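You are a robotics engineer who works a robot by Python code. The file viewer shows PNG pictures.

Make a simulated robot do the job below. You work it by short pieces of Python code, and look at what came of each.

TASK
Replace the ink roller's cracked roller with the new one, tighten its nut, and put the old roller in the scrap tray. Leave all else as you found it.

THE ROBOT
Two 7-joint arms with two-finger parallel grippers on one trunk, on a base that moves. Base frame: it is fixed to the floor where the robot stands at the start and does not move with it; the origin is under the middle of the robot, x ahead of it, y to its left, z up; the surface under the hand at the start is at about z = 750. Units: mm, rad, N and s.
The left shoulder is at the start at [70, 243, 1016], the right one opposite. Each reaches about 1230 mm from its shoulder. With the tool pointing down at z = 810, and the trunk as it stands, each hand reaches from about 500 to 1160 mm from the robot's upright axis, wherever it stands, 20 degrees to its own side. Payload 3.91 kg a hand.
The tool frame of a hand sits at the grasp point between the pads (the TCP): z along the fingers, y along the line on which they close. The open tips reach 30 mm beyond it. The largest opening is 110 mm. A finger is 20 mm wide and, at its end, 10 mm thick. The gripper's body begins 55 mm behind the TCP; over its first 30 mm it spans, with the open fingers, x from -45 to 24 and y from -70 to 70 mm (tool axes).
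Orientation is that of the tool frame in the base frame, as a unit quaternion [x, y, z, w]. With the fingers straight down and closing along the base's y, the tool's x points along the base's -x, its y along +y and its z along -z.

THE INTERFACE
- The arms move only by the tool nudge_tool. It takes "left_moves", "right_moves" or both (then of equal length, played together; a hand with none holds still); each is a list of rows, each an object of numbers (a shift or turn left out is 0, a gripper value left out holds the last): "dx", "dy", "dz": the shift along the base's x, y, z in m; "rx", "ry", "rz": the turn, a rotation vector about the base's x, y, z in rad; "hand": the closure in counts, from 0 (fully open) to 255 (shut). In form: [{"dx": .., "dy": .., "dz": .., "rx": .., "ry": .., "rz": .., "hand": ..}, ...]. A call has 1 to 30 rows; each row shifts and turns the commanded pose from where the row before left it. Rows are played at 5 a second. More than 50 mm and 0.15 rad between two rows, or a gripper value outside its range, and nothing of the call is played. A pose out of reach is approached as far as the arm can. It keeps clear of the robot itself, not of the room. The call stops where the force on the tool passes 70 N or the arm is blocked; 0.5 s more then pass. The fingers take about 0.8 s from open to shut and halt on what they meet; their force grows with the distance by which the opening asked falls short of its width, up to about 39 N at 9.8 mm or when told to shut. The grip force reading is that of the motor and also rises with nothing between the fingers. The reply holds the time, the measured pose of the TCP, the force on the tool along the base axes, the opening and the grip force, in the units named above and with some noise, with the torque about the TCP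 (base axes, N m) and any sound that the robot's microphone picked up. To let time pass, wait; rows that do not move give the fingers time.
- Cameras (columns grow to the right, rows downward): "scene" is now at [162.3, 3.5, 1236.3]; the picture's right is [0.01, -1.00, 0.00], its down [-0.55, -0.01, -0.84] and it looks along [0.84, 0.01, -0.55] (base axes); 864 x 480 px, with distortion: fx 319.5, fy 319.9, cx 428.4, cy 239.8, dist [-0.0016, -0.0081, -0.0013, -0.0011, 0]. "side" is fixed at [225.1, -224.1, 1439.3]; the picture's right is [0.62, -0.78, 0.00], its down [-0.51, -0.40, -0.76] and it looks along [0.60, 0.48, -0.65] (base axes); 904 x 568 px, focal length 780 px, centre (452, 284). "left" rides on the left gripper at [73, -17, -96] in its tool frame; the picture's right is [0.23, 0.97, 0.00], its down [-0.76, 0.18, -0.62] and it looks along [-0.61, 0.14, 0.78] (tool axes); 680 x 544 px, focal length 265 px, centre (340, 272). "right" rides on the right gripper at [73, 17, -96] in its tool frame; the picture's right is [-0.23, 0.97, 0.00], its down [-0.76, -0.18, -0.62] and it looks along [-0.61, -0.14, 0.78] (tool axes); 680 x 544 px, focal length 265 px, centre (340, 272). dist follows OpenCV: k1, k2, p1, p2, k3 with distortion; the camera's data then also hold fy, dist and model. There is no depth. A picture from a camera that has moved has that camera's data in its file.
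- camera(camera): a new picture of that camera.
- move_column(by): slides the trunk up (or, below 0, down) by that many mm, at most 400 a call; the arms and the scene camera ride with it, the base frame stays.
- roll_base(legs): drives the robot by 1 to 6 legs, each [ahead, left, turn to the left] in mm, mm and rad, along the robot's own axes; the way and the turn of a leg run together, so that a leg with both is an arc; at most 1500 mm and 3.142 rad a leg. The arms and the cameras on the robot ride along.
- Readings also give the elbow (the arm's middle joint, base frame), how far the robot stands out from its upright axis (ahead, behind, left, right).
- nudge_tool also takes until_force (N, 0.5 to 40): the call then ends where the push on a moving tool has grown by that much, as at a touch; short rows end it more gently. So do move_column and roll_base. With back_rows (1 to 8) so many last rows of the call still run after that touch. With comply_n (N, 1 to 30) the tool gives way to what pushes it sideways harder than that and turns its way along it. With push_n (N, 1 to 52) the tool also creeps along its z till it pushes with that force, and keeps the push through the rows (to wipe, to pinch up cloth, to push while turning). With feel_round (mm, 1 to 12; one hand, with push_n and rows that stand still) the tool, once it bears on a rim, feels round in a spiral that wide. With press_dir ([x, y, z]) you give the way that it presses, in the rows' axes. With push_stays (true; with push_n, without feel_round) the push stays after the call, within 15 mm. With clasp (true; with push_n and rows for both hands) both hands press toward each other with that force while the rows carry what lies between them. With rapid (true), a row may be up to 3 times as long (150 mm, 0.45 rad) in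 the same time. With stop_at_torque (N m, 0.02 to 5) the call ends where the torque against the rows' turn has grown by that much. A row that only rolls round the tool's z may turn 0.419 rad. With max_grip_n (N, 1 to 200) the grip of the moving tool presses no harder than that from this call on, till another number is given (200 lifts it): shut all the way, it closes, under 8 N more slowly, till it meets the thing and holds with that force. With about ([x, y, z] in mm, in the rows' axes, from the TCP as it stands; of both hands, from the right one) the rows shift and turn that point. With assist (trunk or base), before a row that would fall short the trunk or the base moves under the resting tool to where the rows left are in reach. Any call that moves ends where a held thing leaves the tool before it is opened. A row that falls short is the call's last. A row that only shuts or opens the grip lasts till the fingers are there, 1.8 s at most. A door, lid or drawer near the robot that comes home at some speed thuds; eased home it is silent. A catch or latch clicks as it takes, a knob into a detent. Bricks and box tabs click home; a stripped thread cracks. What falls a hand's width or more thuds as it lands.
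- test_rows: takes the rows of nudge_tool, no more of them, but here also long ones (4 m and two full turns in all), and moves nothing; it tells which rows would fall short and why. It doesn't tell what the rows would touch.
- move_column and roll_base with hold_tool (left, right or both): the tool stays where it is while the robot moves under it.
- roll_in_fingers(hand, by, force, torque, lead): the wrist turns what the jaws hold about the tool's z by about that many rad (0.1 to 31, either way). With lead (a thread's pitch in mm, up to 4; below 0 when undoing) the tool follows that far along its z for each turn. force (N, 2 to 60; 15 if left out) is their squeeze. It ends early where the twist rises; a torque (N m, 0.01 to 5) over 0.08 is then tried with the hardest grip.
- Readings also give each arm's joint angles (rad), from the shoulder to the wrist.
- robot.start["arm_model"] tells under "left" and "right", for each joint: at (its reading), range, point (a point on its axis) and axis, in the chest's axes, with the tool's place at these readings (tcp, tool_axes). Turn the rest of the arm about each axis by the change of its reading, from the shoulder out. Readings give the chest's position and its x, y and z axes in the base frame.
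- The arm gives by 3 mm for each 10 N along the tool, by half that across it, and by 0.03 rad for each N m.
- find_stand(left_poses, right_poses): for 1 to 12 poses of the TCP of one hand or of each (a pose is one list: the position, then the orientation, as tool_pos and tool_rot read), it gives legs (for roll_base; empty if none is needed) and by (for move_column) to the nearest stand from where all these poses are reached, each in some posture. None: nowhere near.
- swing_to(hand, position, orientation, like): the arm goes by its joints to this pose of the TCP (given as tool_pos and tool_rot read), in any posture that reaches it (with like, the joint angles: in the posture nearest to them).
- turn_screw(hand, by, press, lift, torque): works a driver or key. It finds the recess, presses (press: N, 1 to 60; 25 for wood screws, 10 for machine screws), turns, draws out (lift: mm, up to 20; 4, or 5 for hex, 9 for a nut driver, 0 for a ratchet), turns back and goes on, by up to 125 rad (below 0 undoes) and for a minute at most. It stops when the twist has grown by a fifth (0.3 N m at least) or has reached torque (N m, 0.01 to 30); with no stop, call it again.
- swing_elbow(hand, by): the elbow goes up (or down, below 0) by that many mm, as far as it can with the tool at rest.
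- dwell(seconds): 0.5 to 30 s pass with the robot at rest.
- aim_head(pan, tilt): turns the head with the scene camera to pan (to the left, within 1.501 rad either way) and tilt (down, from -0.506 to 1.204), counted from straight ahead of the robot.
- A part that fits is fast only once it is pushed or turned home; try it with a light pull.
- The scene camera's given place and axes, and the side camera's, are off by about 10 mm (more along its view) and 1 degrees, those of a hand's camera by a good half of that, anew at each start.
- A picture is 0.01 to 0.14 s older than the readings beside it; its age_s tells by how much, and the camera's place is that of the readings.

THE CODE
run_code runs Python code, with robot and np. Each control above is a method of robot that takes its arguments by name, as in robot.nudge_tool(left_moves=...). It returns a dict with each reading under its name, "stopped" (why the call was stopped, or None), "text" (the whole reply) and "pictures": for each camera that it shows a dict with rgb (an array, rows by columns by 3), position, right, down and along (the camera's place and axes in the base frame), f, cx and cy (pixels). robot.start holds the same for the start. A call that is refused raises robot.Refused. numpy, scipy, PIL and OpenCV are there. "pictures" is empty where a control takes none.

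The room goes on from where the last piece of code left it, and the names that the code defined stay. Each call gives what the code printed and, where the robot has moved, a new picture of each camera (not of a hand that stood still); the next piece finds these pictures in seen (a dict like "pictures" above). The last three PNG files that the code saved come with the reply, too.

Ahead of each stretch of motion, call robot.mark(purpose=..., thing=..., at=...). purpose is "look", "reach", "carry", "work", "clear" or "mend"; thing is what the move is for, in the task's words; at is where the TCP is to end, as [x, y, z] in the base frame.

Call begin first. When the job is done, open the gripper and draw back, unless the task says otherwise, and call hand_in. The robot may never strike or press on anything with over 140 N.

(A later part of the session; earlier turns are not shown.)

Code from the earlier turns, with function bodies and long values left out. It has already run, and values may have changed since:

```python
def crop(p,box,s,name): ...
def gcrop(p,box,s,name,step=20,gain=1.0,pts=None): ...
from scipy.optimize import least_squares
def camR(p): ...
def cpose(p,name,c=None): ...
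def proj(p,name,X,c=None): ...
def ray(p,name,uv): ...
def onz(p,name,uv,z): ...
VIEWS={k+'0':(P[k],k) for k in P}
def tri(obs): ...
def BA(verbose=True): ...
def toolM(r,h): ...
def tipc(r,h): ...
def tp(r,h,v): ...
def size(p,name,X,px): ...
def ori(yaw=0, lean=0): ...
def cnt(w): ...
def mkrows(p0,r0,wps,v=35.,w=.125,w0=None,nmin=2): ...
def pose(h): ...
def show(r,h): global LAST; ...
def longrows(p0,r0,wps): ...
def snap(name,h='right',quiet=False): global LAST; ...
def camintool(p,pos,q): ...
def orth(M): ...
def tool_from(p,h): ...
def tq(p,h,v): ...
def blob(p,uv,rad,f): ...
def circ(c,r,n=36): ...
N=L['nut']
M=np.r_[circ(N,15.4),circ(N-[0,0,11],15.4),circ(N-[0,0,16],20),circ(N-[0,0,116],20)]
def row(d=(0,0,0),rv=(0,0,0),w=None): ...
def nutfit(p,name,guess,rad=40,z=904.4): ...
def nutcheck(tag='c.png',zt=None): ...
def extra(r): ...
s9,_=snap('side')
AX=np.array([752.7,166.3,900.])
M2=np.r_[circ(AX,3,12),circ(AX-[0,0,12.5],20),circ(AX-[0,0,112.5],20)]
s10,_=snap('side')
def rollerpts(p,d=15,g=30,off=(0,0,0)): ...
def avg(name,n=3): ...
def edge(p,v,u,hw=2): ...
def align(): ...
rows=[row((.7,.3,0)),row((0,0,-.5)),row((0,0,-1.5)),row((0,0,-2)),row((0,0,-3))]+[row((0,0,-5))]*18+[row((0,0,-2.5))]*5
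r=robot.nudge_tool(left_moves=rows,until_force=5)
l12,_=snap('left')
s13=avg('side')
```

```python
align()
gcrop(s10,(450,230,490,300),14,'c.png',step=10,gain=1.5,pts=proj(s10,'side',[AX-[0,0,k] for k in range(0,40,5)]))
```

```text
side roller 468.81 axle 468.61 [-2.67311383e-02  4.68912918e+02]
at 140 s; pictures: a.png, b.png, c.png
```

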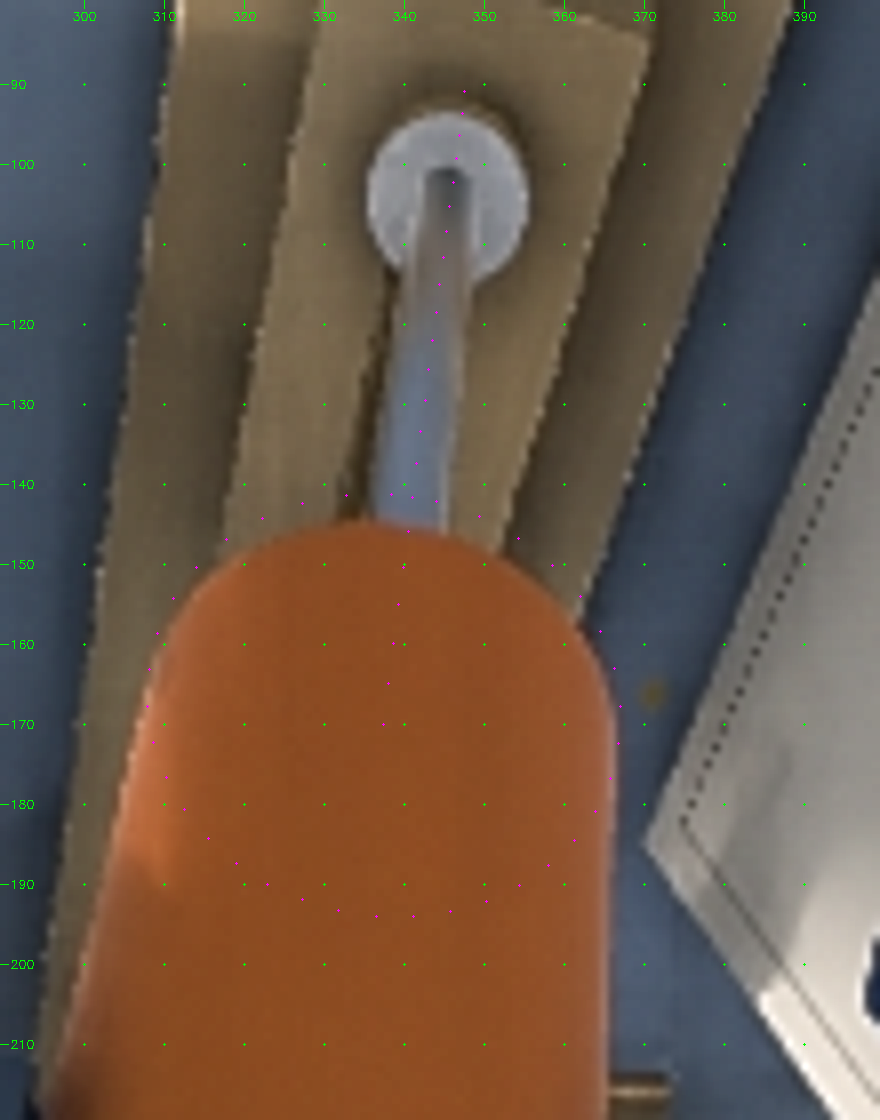

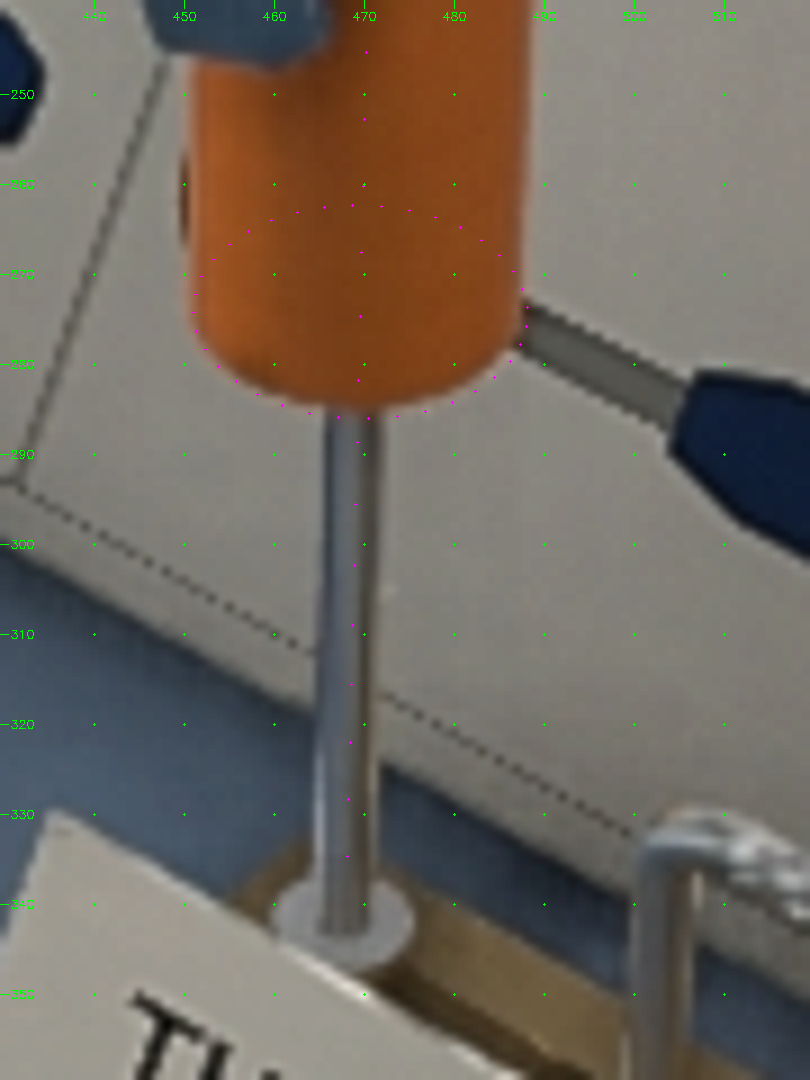

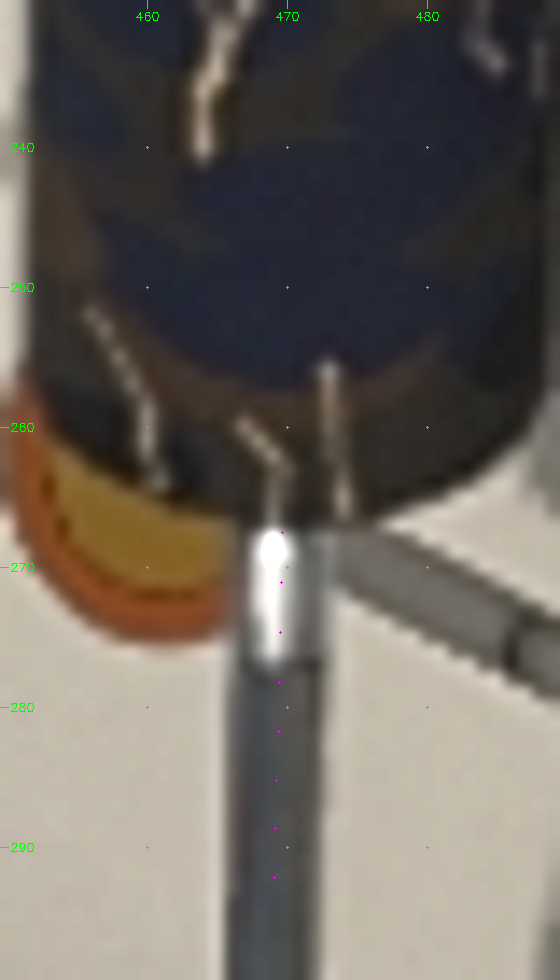

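```python
r=robot.nudge_tool(left_moves=[row()]*3,push_n=6,feel_round=2.5,press_dir=[0,0,-1]); show(r,'left'); extra(r)
l12,_=snap('left'); s13=avg('side')
gcrop(l12,(250,120,440,330),5,'a.png',step=10,gain=1.8)
gcrop(s13,(420,200,640,420),5,'b.png',step=20,gain=2,pts=proj(s13,'side',M2))
```

```text
t 149.8 stopped None {'tool_pos': [752.2, 172.4, 899.8], 'tool_rot': [0.7, 0.699, -0.107, 0.099], 'ft_force': [-0.5, -0.5, -1.7], 'mean force': [0.05, 0.21, 0.04], 'wrist_torque': [-0.01, -0.01, 0.0], 'gripper_width': 39.6, 'grip_force': 39.1, 'joint angles': [1.208, 0.836, -1.246, 1.869, 1.517, -1.443, -0.592], 'elbow': [437.3, 615.9, 1039.4]} toolz [-0.0114 -0.2882 -0.9575] {}
{'stopped': None, 't': 149.8, "left joints allow a turn about the tool's z of": [2.269, -3.491], 'the left tool went since the first touch': [-1.1, -1.9, -76.3]}
left [737.2 269.7 970.2] None None
at 150 s; pictures: scene, left, side, a.png, b.png
```

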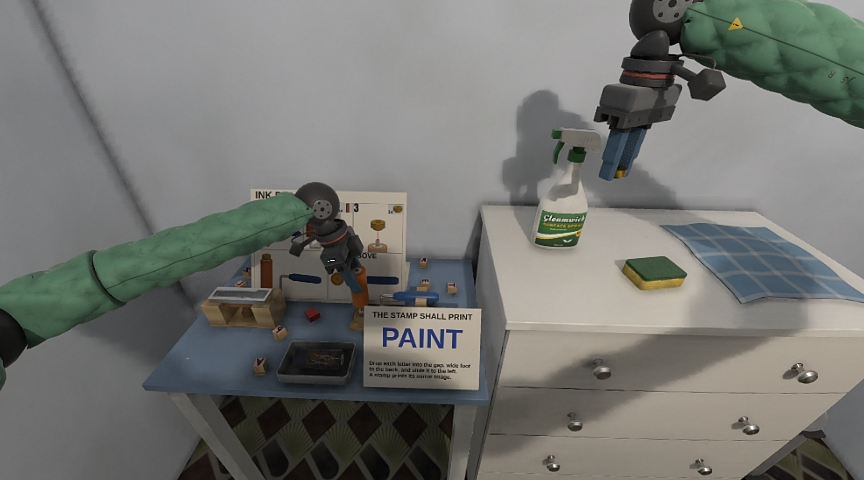

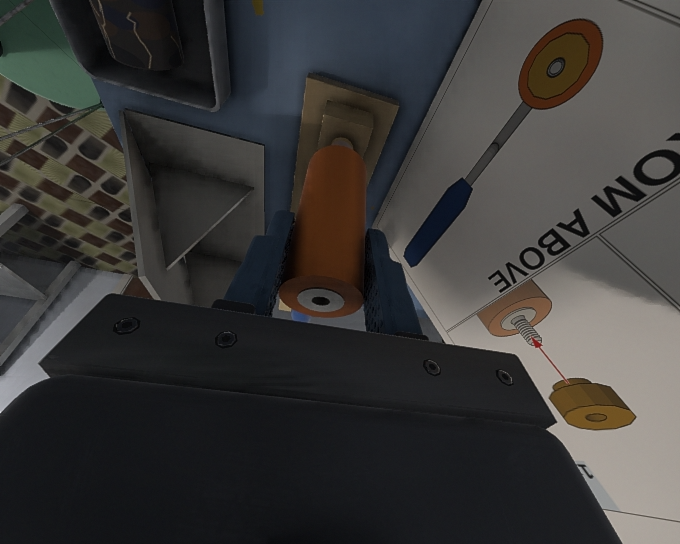

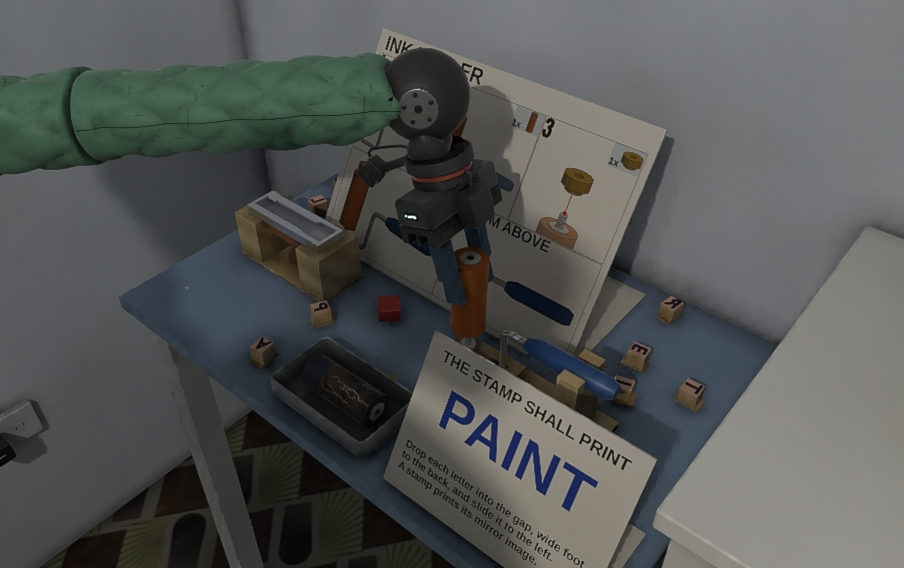

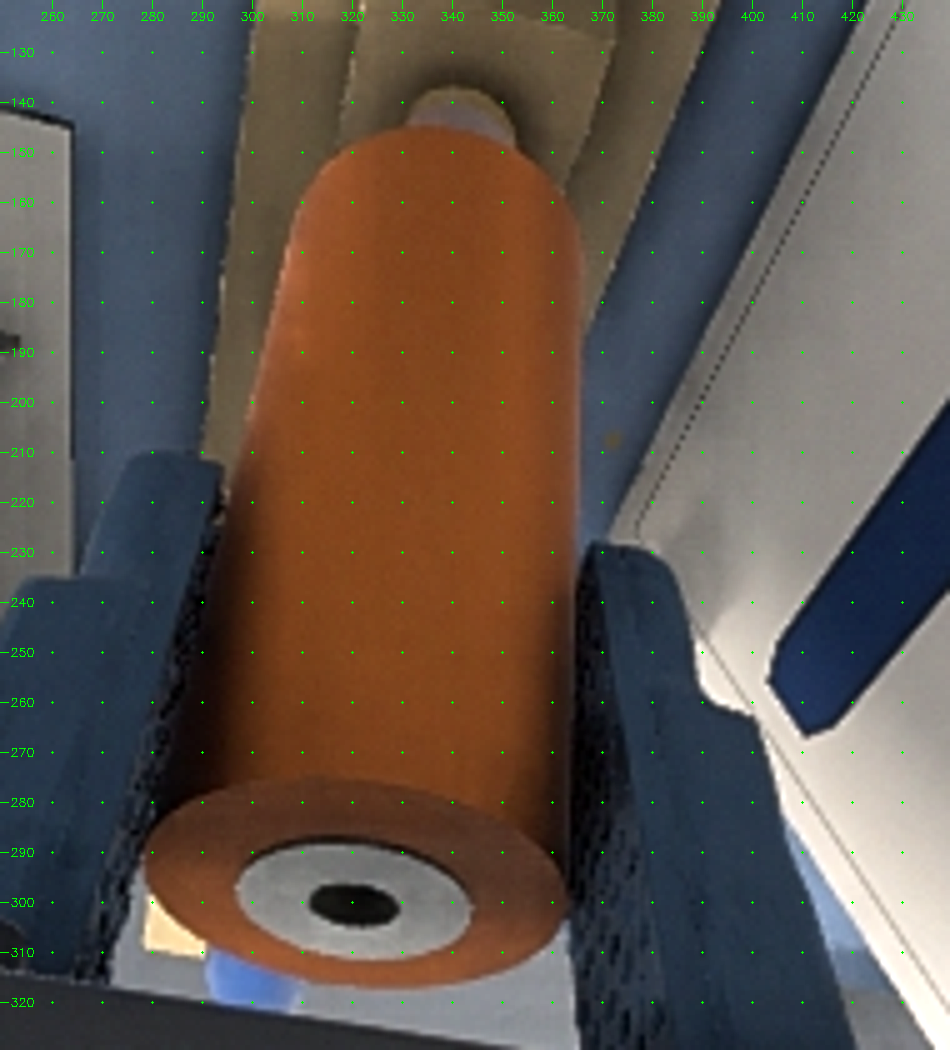

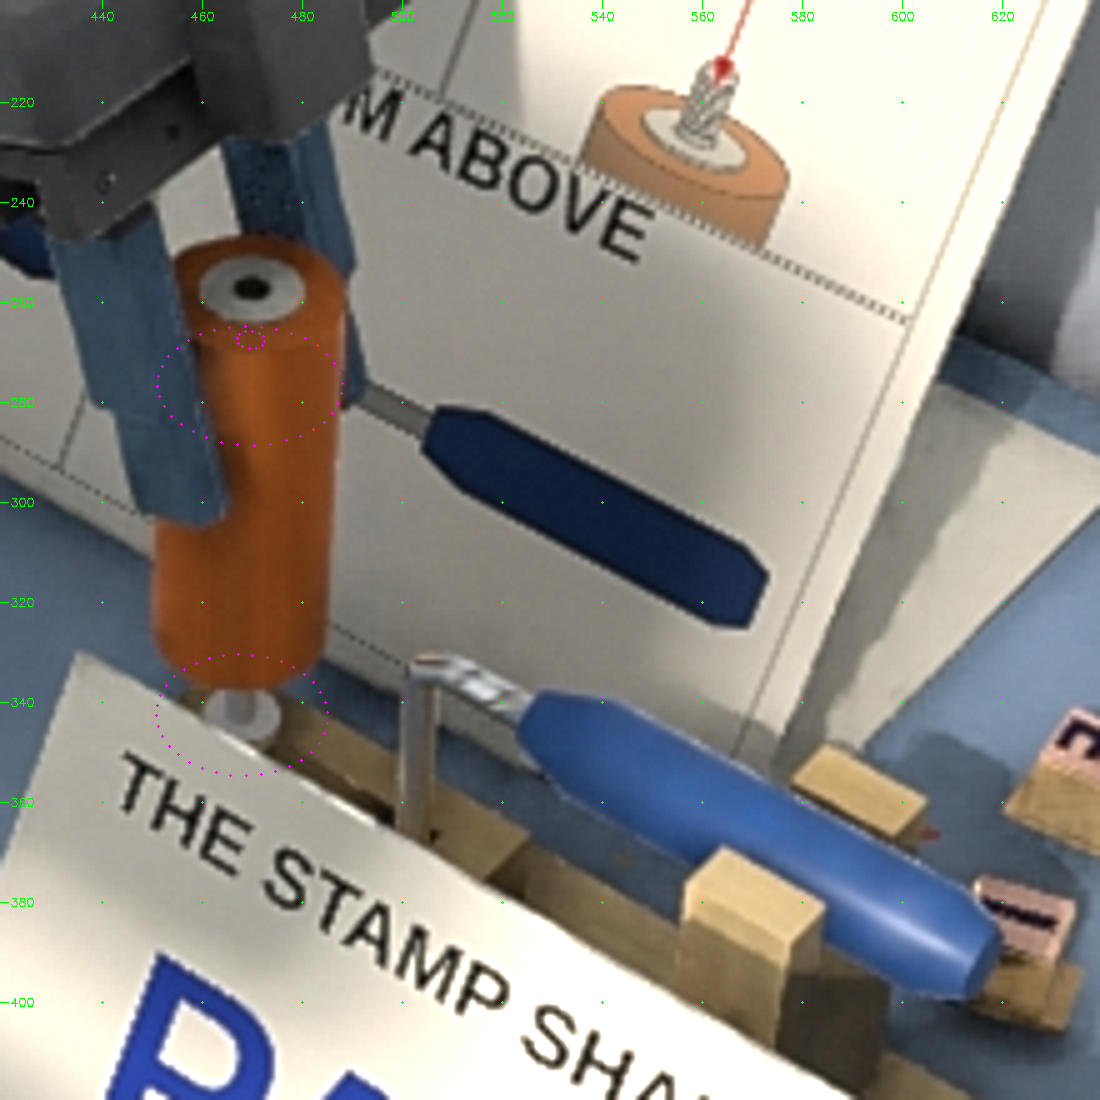

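```python
r=robot.nudge_tool(left_moves=[row((0,0,-5))]*4+[row((0,0,-2.5))]*6,until_force=5); show(r,'left')
l12,_=snap('left'); s13=avg('side')
gcrop(l12,(250,120,440,340),4,'a.png',step=10,gain=1.8)
gcrop(s13,(430,240,510,360),10,'b.png',step=10,gain=2,pts=proj(s9,'side',np.r_[M[72:],circ(N-[0,0,4],3,12)]))
```

```text
t 152.1 stopped stopped in row 9 (left hand): the force on the tool changed by as much as was asked; the commanded pose now lies on the row's line, as far along as the tool got {'tool_pos': [753.4, 172.4, 874.5], 'tool_rot': [0.7, 0.699, -0.107, 0.099], 'ft_force': [-0.2, -0.2, -1.7], 'wrist_torque': [-0.02, -0.02, -0.01], 'gripper_width': 39.1, 'grip_force': 39.0, 'joint angles': [1.178, 0.834, -1.255, 1.861, 1.491, -1.419, -0.606], 'elbow': [433.8, 617.7, 1028.7]} toolz [-0.0114 -0.2882 -0.9575] {}
left [736.2 270.3 943.7] None None
at 152 s; pictures: scene, left, side, a.png, b.png
```

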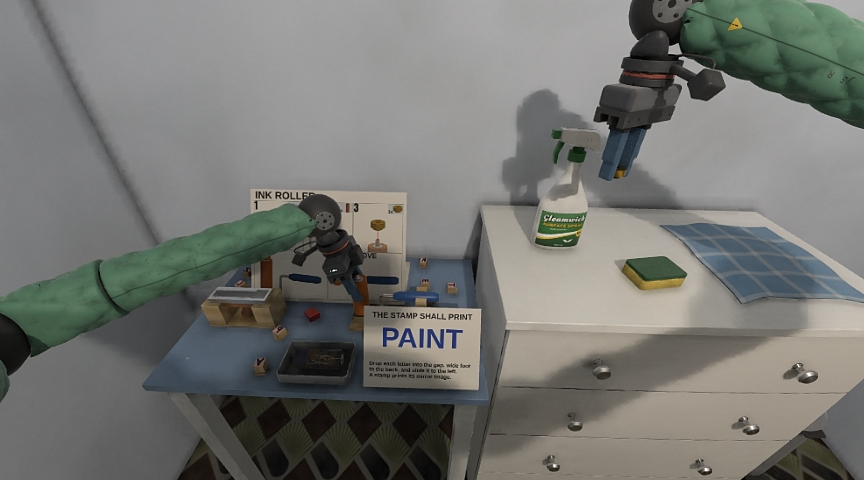

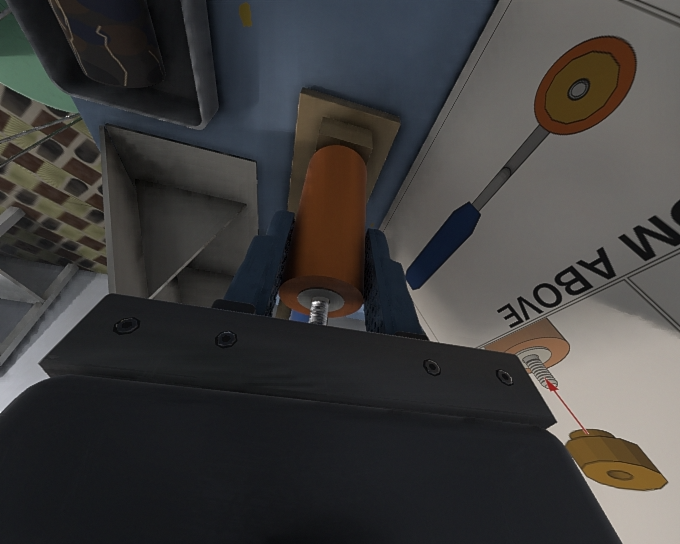

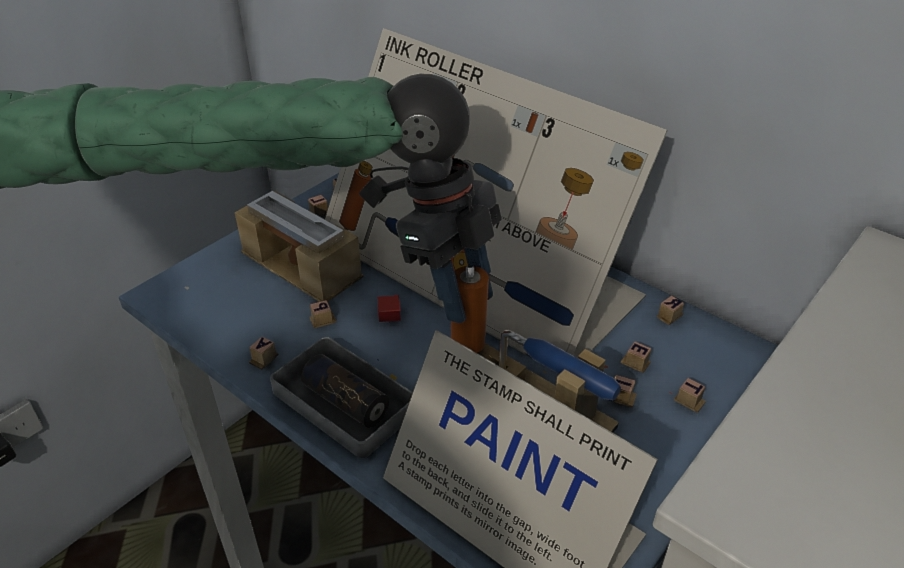

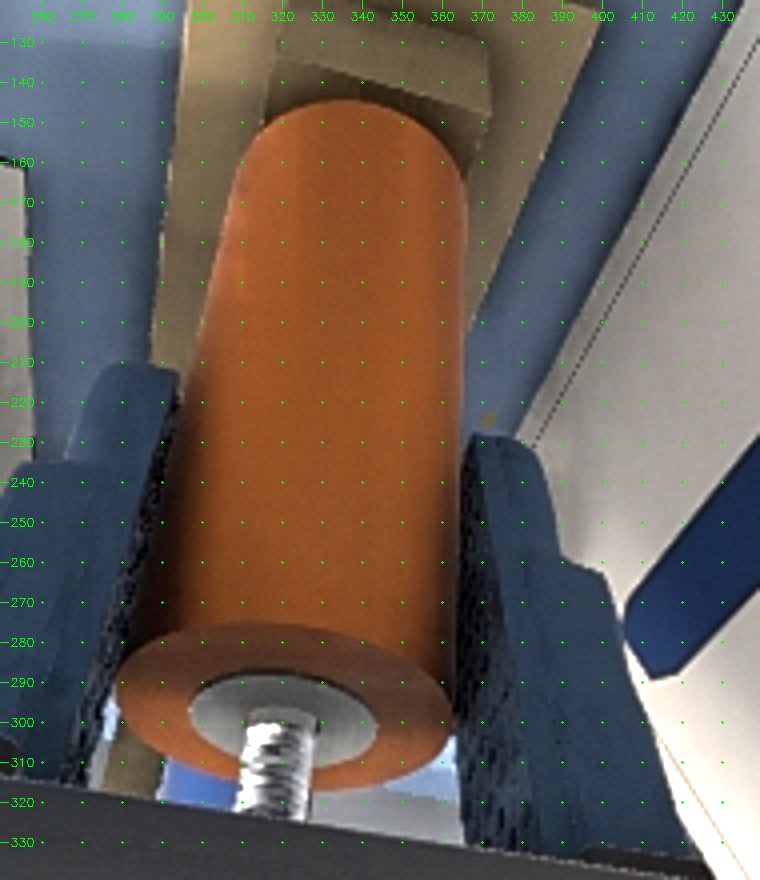

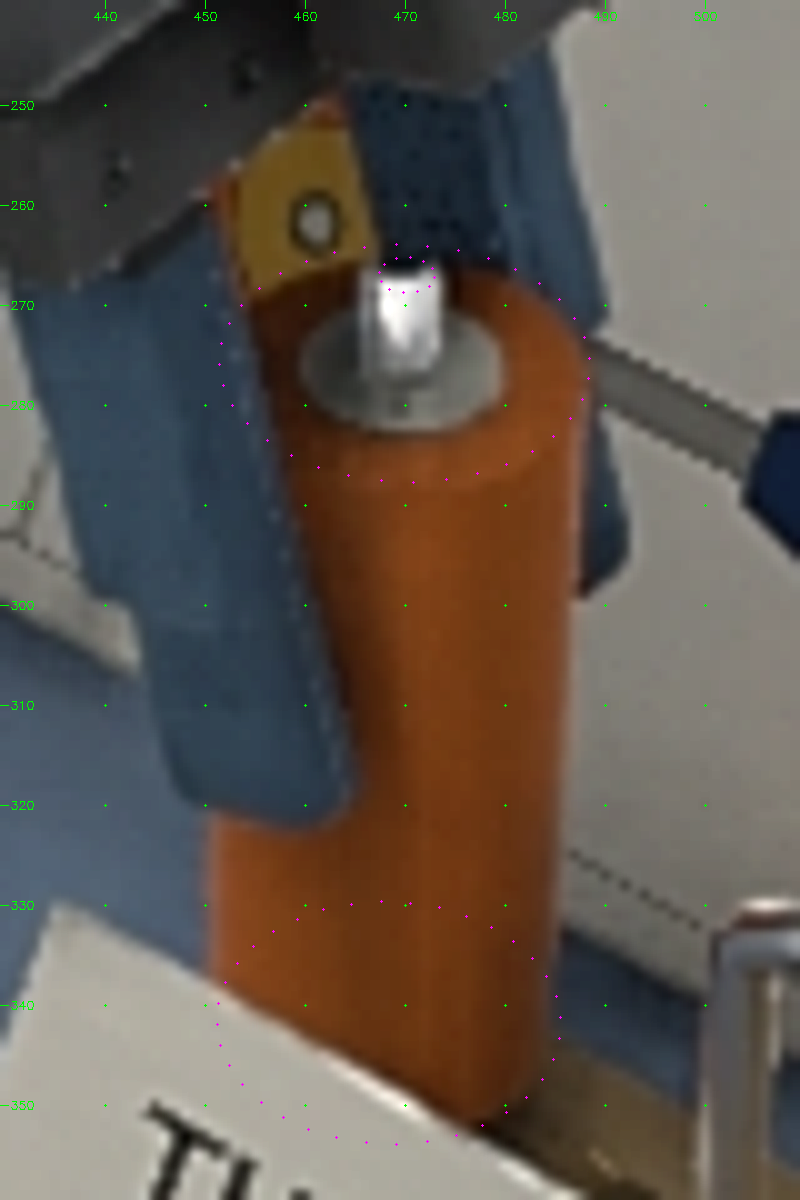

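```python
robot.mark(purpose='clear',thing="new roller",at=[735,400,1030])
r=robot.nudge_tool(left_moves=[row((0,0,-1)),row(w=58)]); show(r,'left')
assert r['left_gripper_width']>50
p0,r0=pose('left')
r=robot.nudge_tool(left_moves=mkrows(p0,r0,[(p0+[0,35,60],None,None),((735,400,1030),None,None)],v=38)); show(r,'left')
s14=avg('side'); l14=avg('left')
robot.mark(purpose='carry',thing="ink roller's nut to the axle",at=[752,166,928])
rows=mkrows(*pose('right'),[((735,60,1060),ori(.66),None),((752,163,975),ori(.7),None),((752.3,166.3,948),ori(.7),None)],v=42)
print(len(rows)); tx=robot.test_rows(right_moves=rows)['text']; print(tx); assert tx.startswith('every')
r=robot.nudge_tool(right_moves=rows); show(r,'right'); extra(r)
def nutviews():
    p=avg('right'); s=avg('side'); l=avg('left'); t,R=tool_from(p,'right'); print(t,R[:,2],nutfit(p,'right',(348,250)))
    gcrop(p,(290,170,410,290),8,'a.png',step=10,gain=1.7,pts=proj(p,'right',np.r_[tq(p,'right',circ((0,0,16),15.)),circ(tq(p,'right',(0,0,25))*[1,1,0]+[0,0,888.5],11)]))
    gcrop(s,(440,225,500,300),14,'b.png',step=10,gain=1.8)
    u=proj(l,'left',AX)[0].astype(int); gcrop(l,(u[0]-30,u[1]-30,u[0]+30,u[1]+35),14,'c.png',step=10,gain=1.8,pts=proj(l,'left',[AX-[0,0,k] for k in range(-50,50,10)]))
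    return p,s,l
p15,s15,l15=nutviews()
```

```text
t 152.7 stopped None {'tool_pos': [752.8, 172.7, 871.7], 'tool_rot': [0.7, 0.699, -0.107, 0.099], 'ft_force': [-0.1, -0.3, 0.5], 'wrist_torque': [0.0, 0.01, 0.0], 'gripper_width': 57.4, 'grip_force': 0.0, 'joint angles': [1.176, 0.833, -1.255, 1.859, 1.489, -1.419, -0.606], 'elbow': [436.2, 619.7, 1024.8]} toolz [-0.0114 -0.2882 -0.9575] {}
t 155.7 stopped None {'tool_pos': [733.1, 399.0, 1029.2], 'tool_rot': [0.7, 0.699, -0.107, 0.101], 'ft_force': [0.3, 0.1, -0.7], 'wrist_torque': [-0.02, 0.01, -0.03], 'gripper_width': 57.4, 'grip_force': 0.1, 'joint angles': [1.293, 1.148, -1.117, 1.84, 1.744, -1.609, -0.885], 'elbow': [318.1, 721.9, 1114.0]} toolz [-0.0086 -0.2909 -0.9567] {}
16
every row is in reach
t 159.4 stopped None {'tool_pos': [753.9, 166.2, 947.7], 'tool_rot': [-0.341, 0.94, -0.001, 0.0], 'ft_force': [-0.4, -0.1, -0.5], 'wrist_torque': [-0.05, 0.03, -0.03], 'gripper_width': 26.9, 'grip_force': 37.7, 'joint angles': [1.588, 0.209, -1.628, 1.581, -1.566, 1.511, -2.466], 'elbow': [607.7, -316.5, 1174.3]} toolz [ 7.0e-04 -1.9e-03 -1.0e+00] {}
{'stopped': None, 't': 159.4, "right joints allow a turn about the tool's z of": [5.411, -0.524]}
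[753.17451391 167.37463083 948.29183066] [ 7.43291356e-04 -1.70148795e-03 -9.99998276e-01] (array([350.125, 252.375]), np.int32(176))
at 159 s; pictures: scene, right, left, side, a.png, b.png, c.png
```

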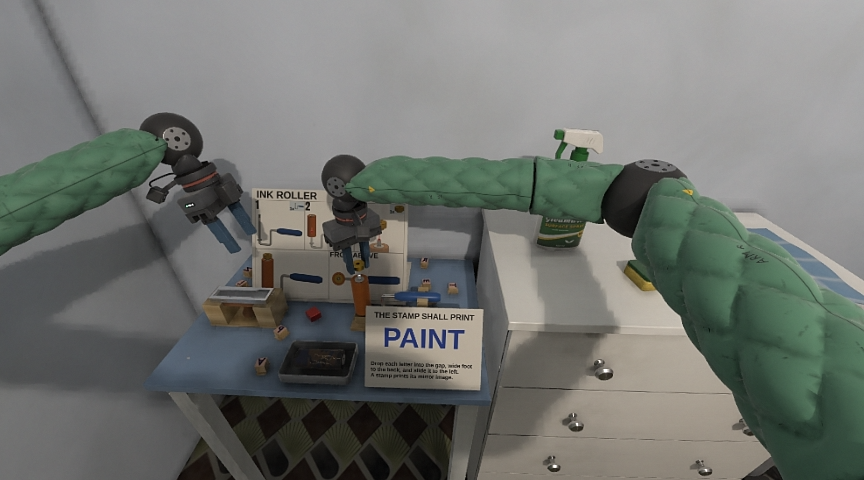

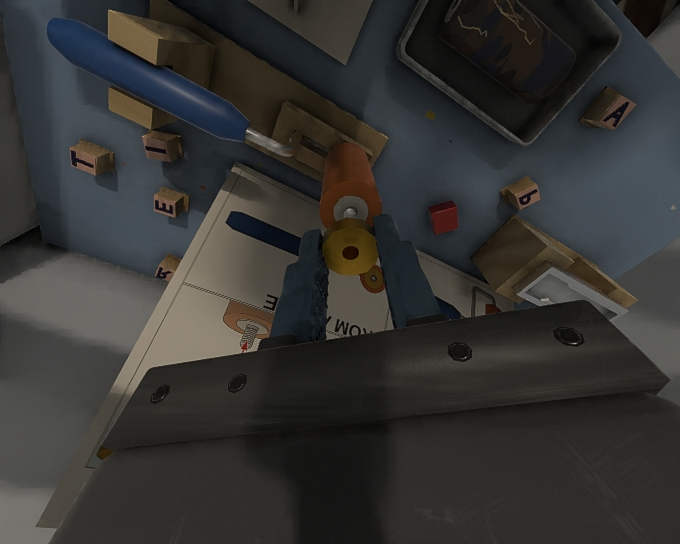

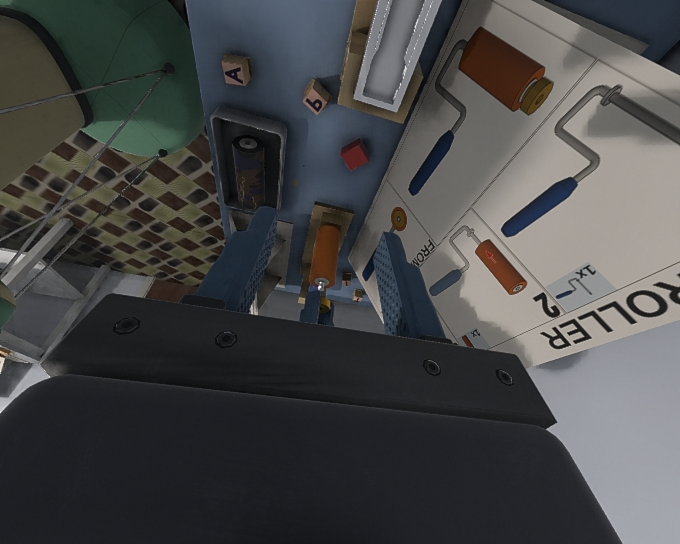

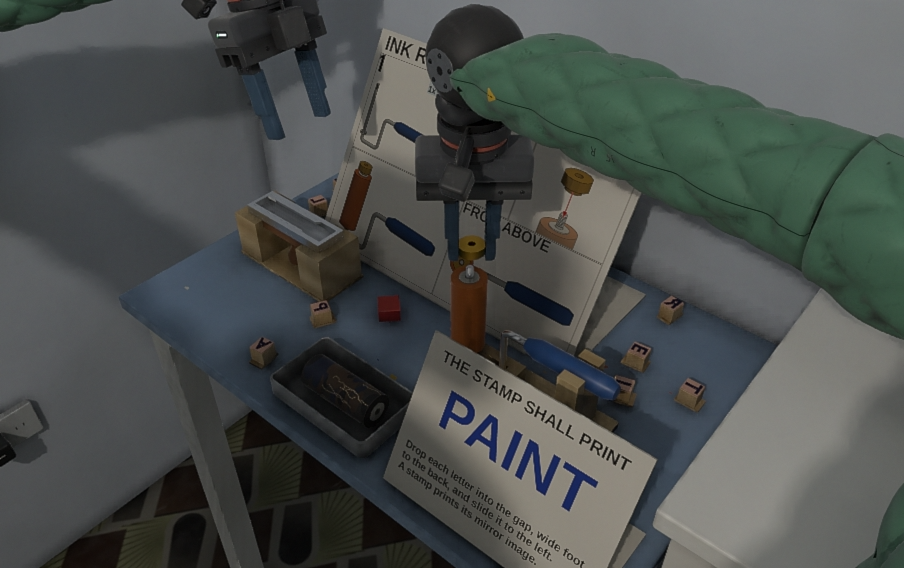

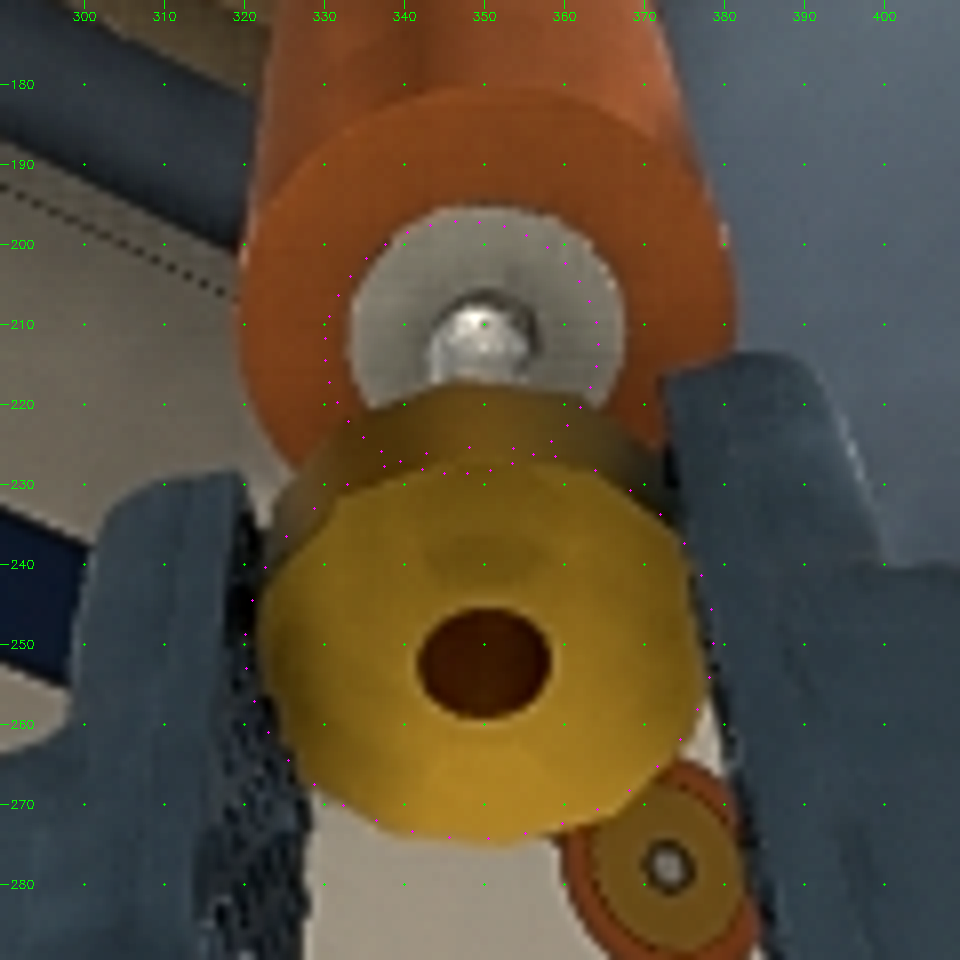

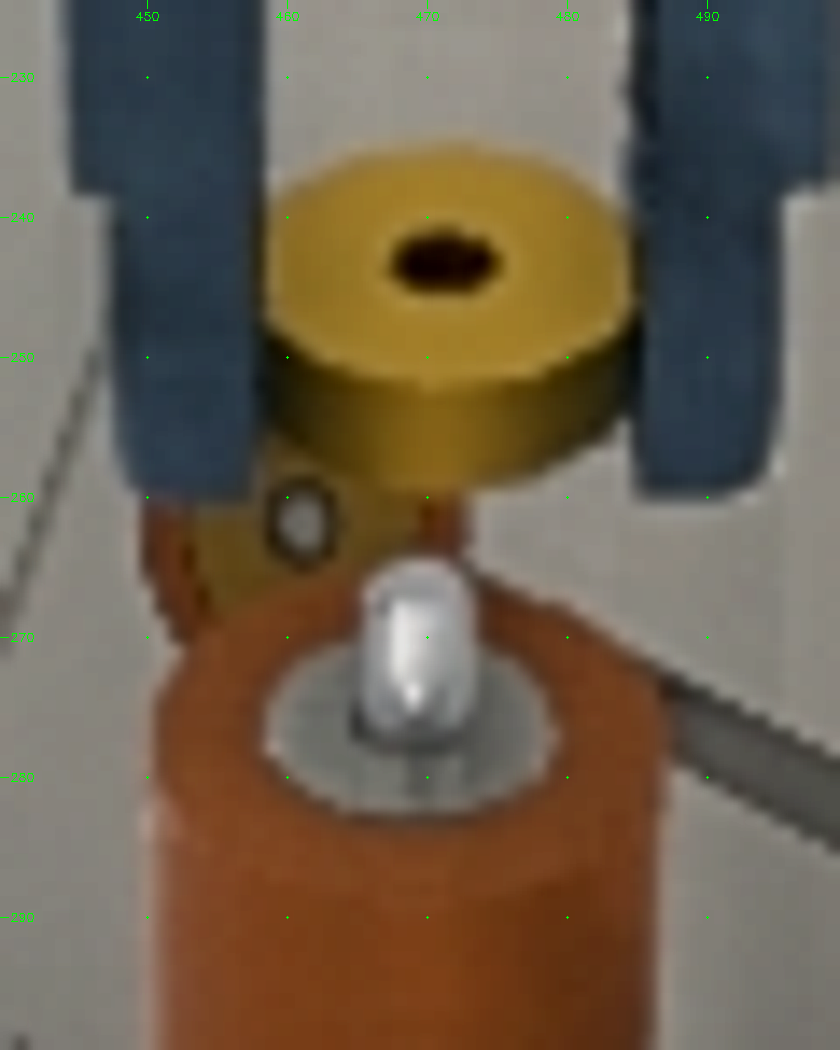

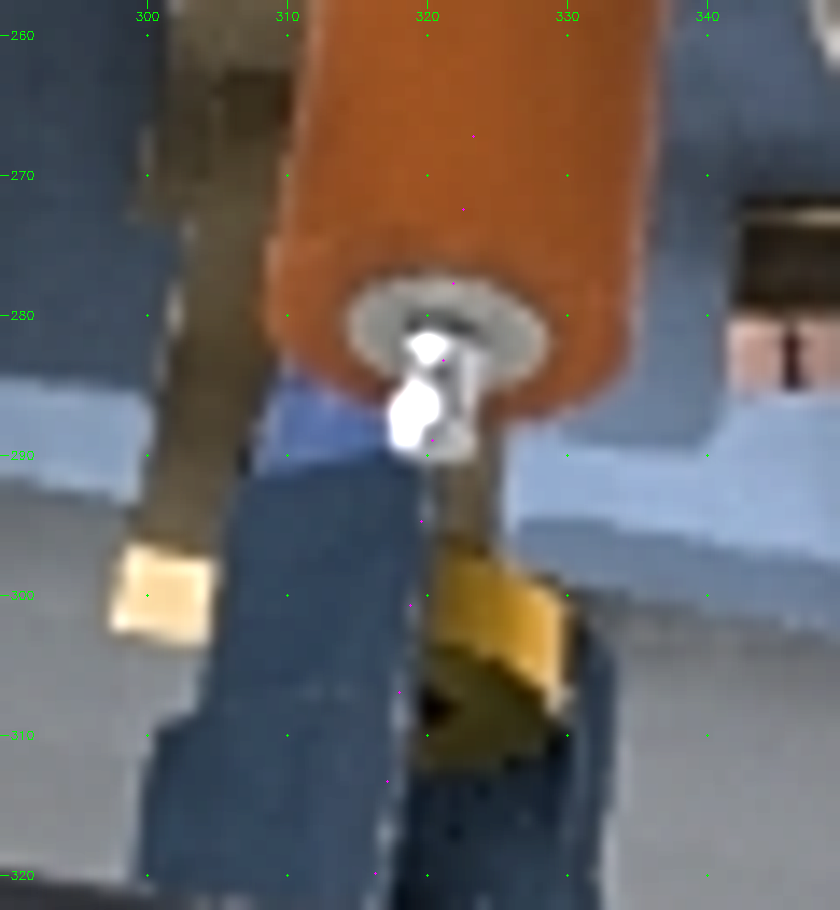

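```python
VIEWS.update(rA=(p15,'right'),sA=(s15,'side'),lA=(l15,'left'))
def reldiff(A,B):
    # offset of A from B, with each camera's own bias taken out at B
    XB=tri(B); 
    def res(d):
        o=[]
        for v in A:
            p,c=VIEWS[v]; oo,dd=ray(p,c,B[v]); Xb=oo+dd*((XB-oo)@dd)
            o+=list(proj(p,c,Xb+d)[0]-A[v])
        return o
    s=least_squares(res,[0,0,30.]); return XB.round(2),s.x.round(2),s.fun.round(2)
print(reldiff(dict(rA=(350.1,252.4),sA=(471.2,243.3),lA=(319.35,307.9)),dict(rA=(349.4,212.8),sA=(469.2,275.9),lA=(321.6,282))))
print(reldiff(dict(rA=(350.1,252.4),sA=(471.2,243.3),lA=(319.35,307.9)),dict(rA=(350.3,211.5),sA=(468.8,276.3),lA=(321.5,281.5))))
```

```text
(array([752.74, 167.59, 888.12]), array([ 1.77, -0.24, 43.31]), array([ 0.  , -0.01, -0.04,  0.04,  0.07,  0.07]))
(array([752.29, 167.9 , 887.48]), array([ 2.41, -0.52, 44.  ]), array([ 0.11, -0.24,  0.14, -0.25,  0.33,  0.13]))
at 159 s; pictures: none, as the robot has not moved
```

```python
r=robot.nudge_tool(right_moves=[row((-1.5,.3,-7)),row((-.3,0,-5))]); show(r,'right')
p16,s16,l16=nutviews()
```

```text
t 160.1 stopped None {'tool_pos': [751.3, 165.6, 934.7], 'tool_rot': [-0.341, 0.94, -0.001, 0.0], 'ft_force': [0.3, 0.3, -0.8], 'wrist_torque': [0.02, 0.0, -0.01], 'gripper_width': 26.9, 'grip_force': 38.3, 'joint angles': [1.576, 0.211, -1.637, 1.587, -1.578, 1.501, -2.463], 'elbow': [607.2, -319.8, 1168.2]} toolz [ 7.0e-04 -1.9e-03 -1.0e+00] {}
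[750.43494476 165.10444965 935.70418996] [ 2.04274900e-04 -3.23221172e-03 -9.99994756e-01] (array([350.16      , 252.34857143]), np.int32(175))
at 160 s; pictures: scene, right, side, a.png, b.png, c.png
```

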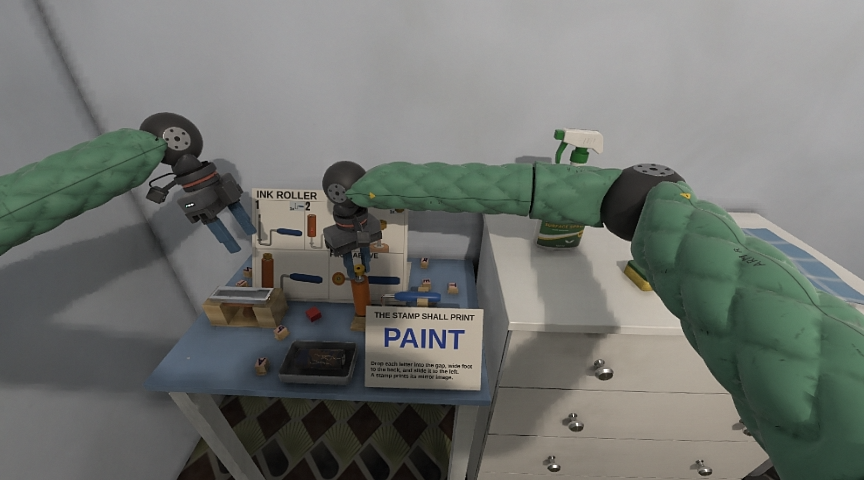

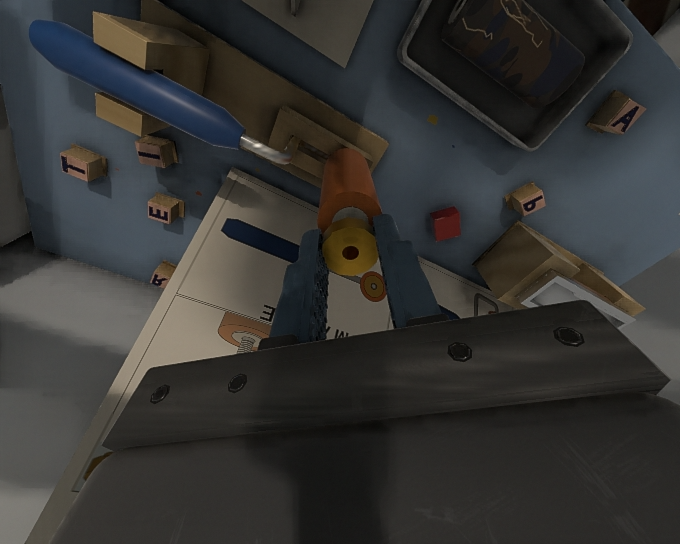

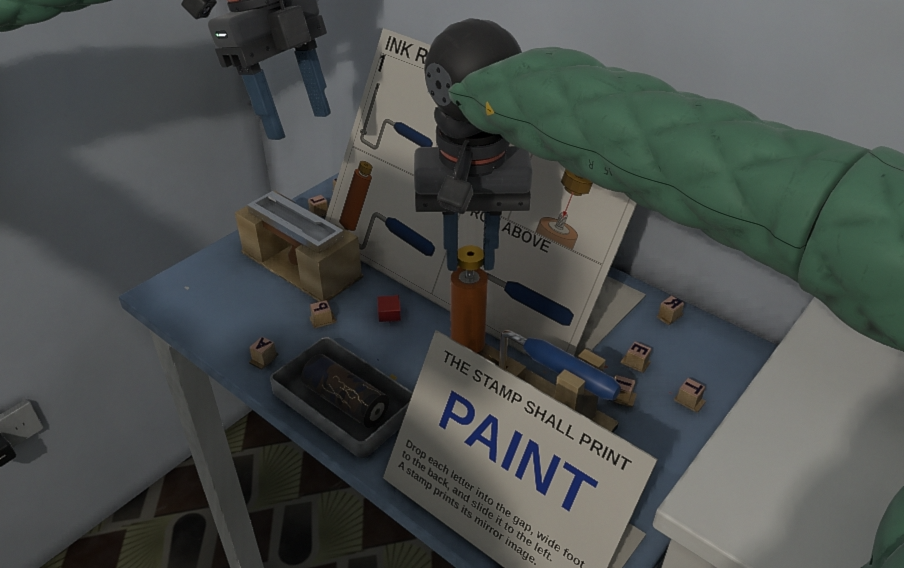

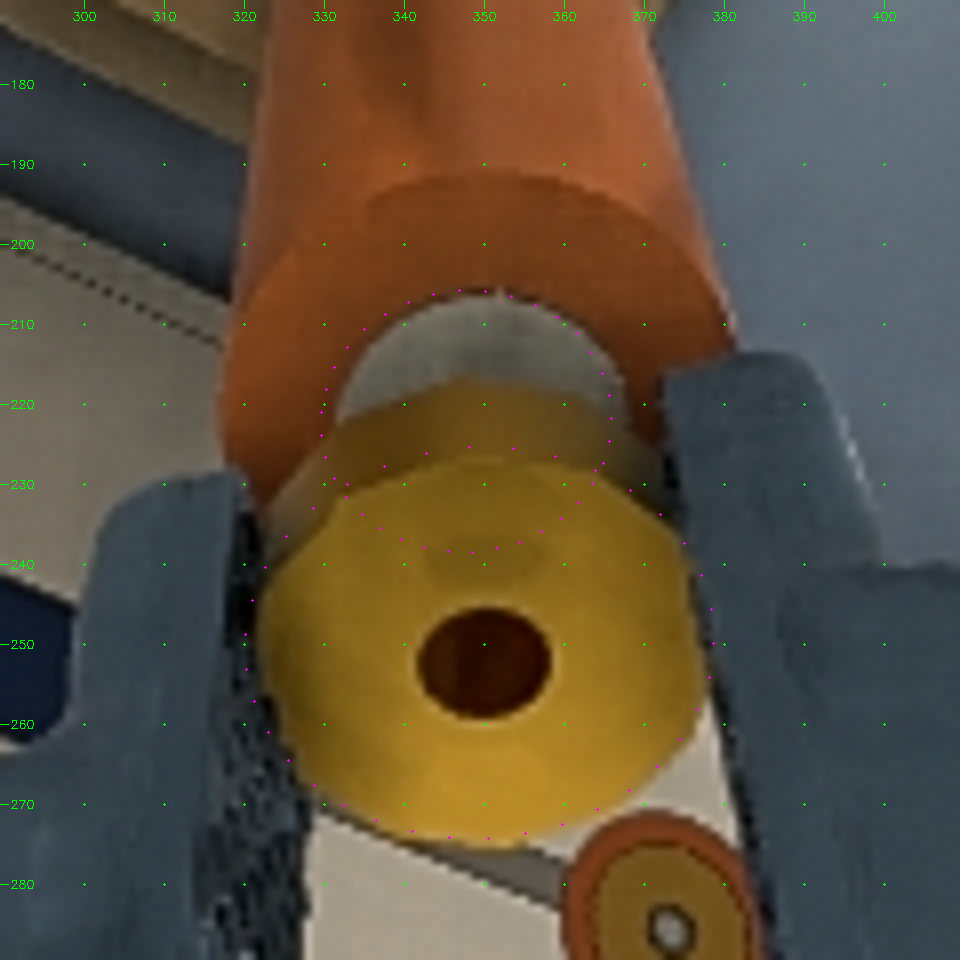

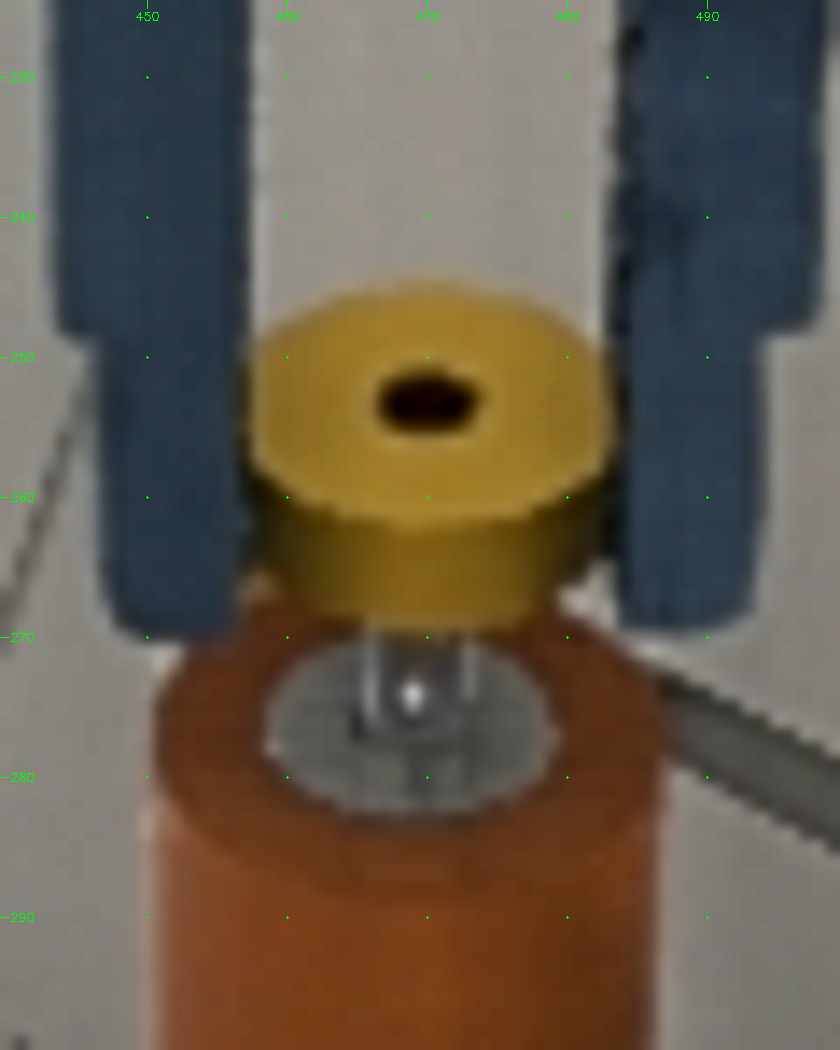

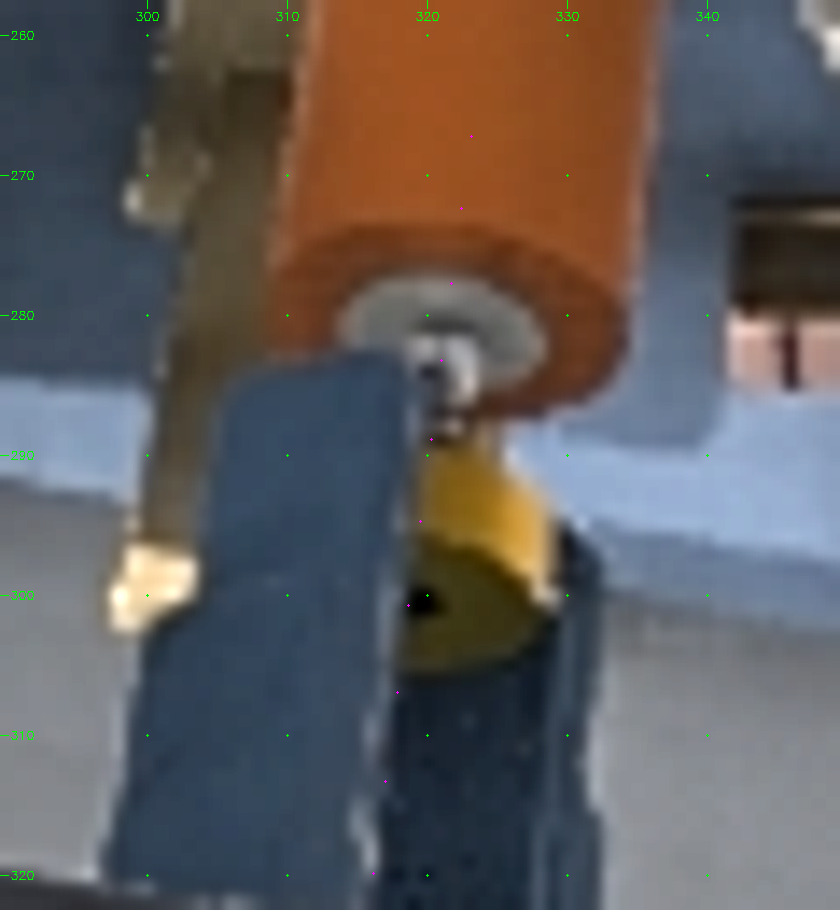

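```python
r=robot.nudge_tool(right_moves=[row((.4,.6,-1.5))]+[row((0,0,-1.5))]*9,until_force=3); show(r,'right')
p17,s17,l17=nutviews()
def nutz(s,guess=(470,259)):
    a=s['rgb'].astype(float)[guess[1]-6:guess[1]+7,guess[0]-7:guess[0]+8,0]; w=np.clip(np.median(a)*.8-a,0,None); ys,xs=np.mgrid[-6:7,-7:8]
    uv=np.array([(w*xs).sum()/w.sum()+guess[0],(w*ys).sum()/w.sum()+guess[1]]); return uv.round(2), round(904.4+(263.7-uv[1])/.745,1)
print(nutz(s17))
```

```text
t 162.5 stopped stopped in row 10 (right hand): the force on the tool changed by as much as was asked; the commanded pose now lies on the row's line, as far along as the tool got {'tool_pos': [751.0, 165.6, 925.9], 'tool_rot': [-0.341, 0.94, 0.001, 0.001], 'ft_force': [0.2, 0.0, -0.5], 'wrist_torque': [0.05, 0.01, -0.01], 'gripper_width': 26.9, 'grip_force': 37.5, 'joint angles': [1.567, 0.209, -1.642, 1.583, -1.587, 1.491, -2.463], 'elbow': [608.6, -317.8, 1164.0]} toolz [ 0.0012  0.0026 -1.    ] {}
[751.70242556 167.5804534  926.24883835] [ 1.05249795e-03 -6.29748013e-04 -9.99999248e-01] (array([350.03409091, 252.32386364]), np.int32(176))
(array([469.5 , 260.52]), np.float64(908.7))
at 162 s; pictures: scene, right, side, a.png, b.png, c.png
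```

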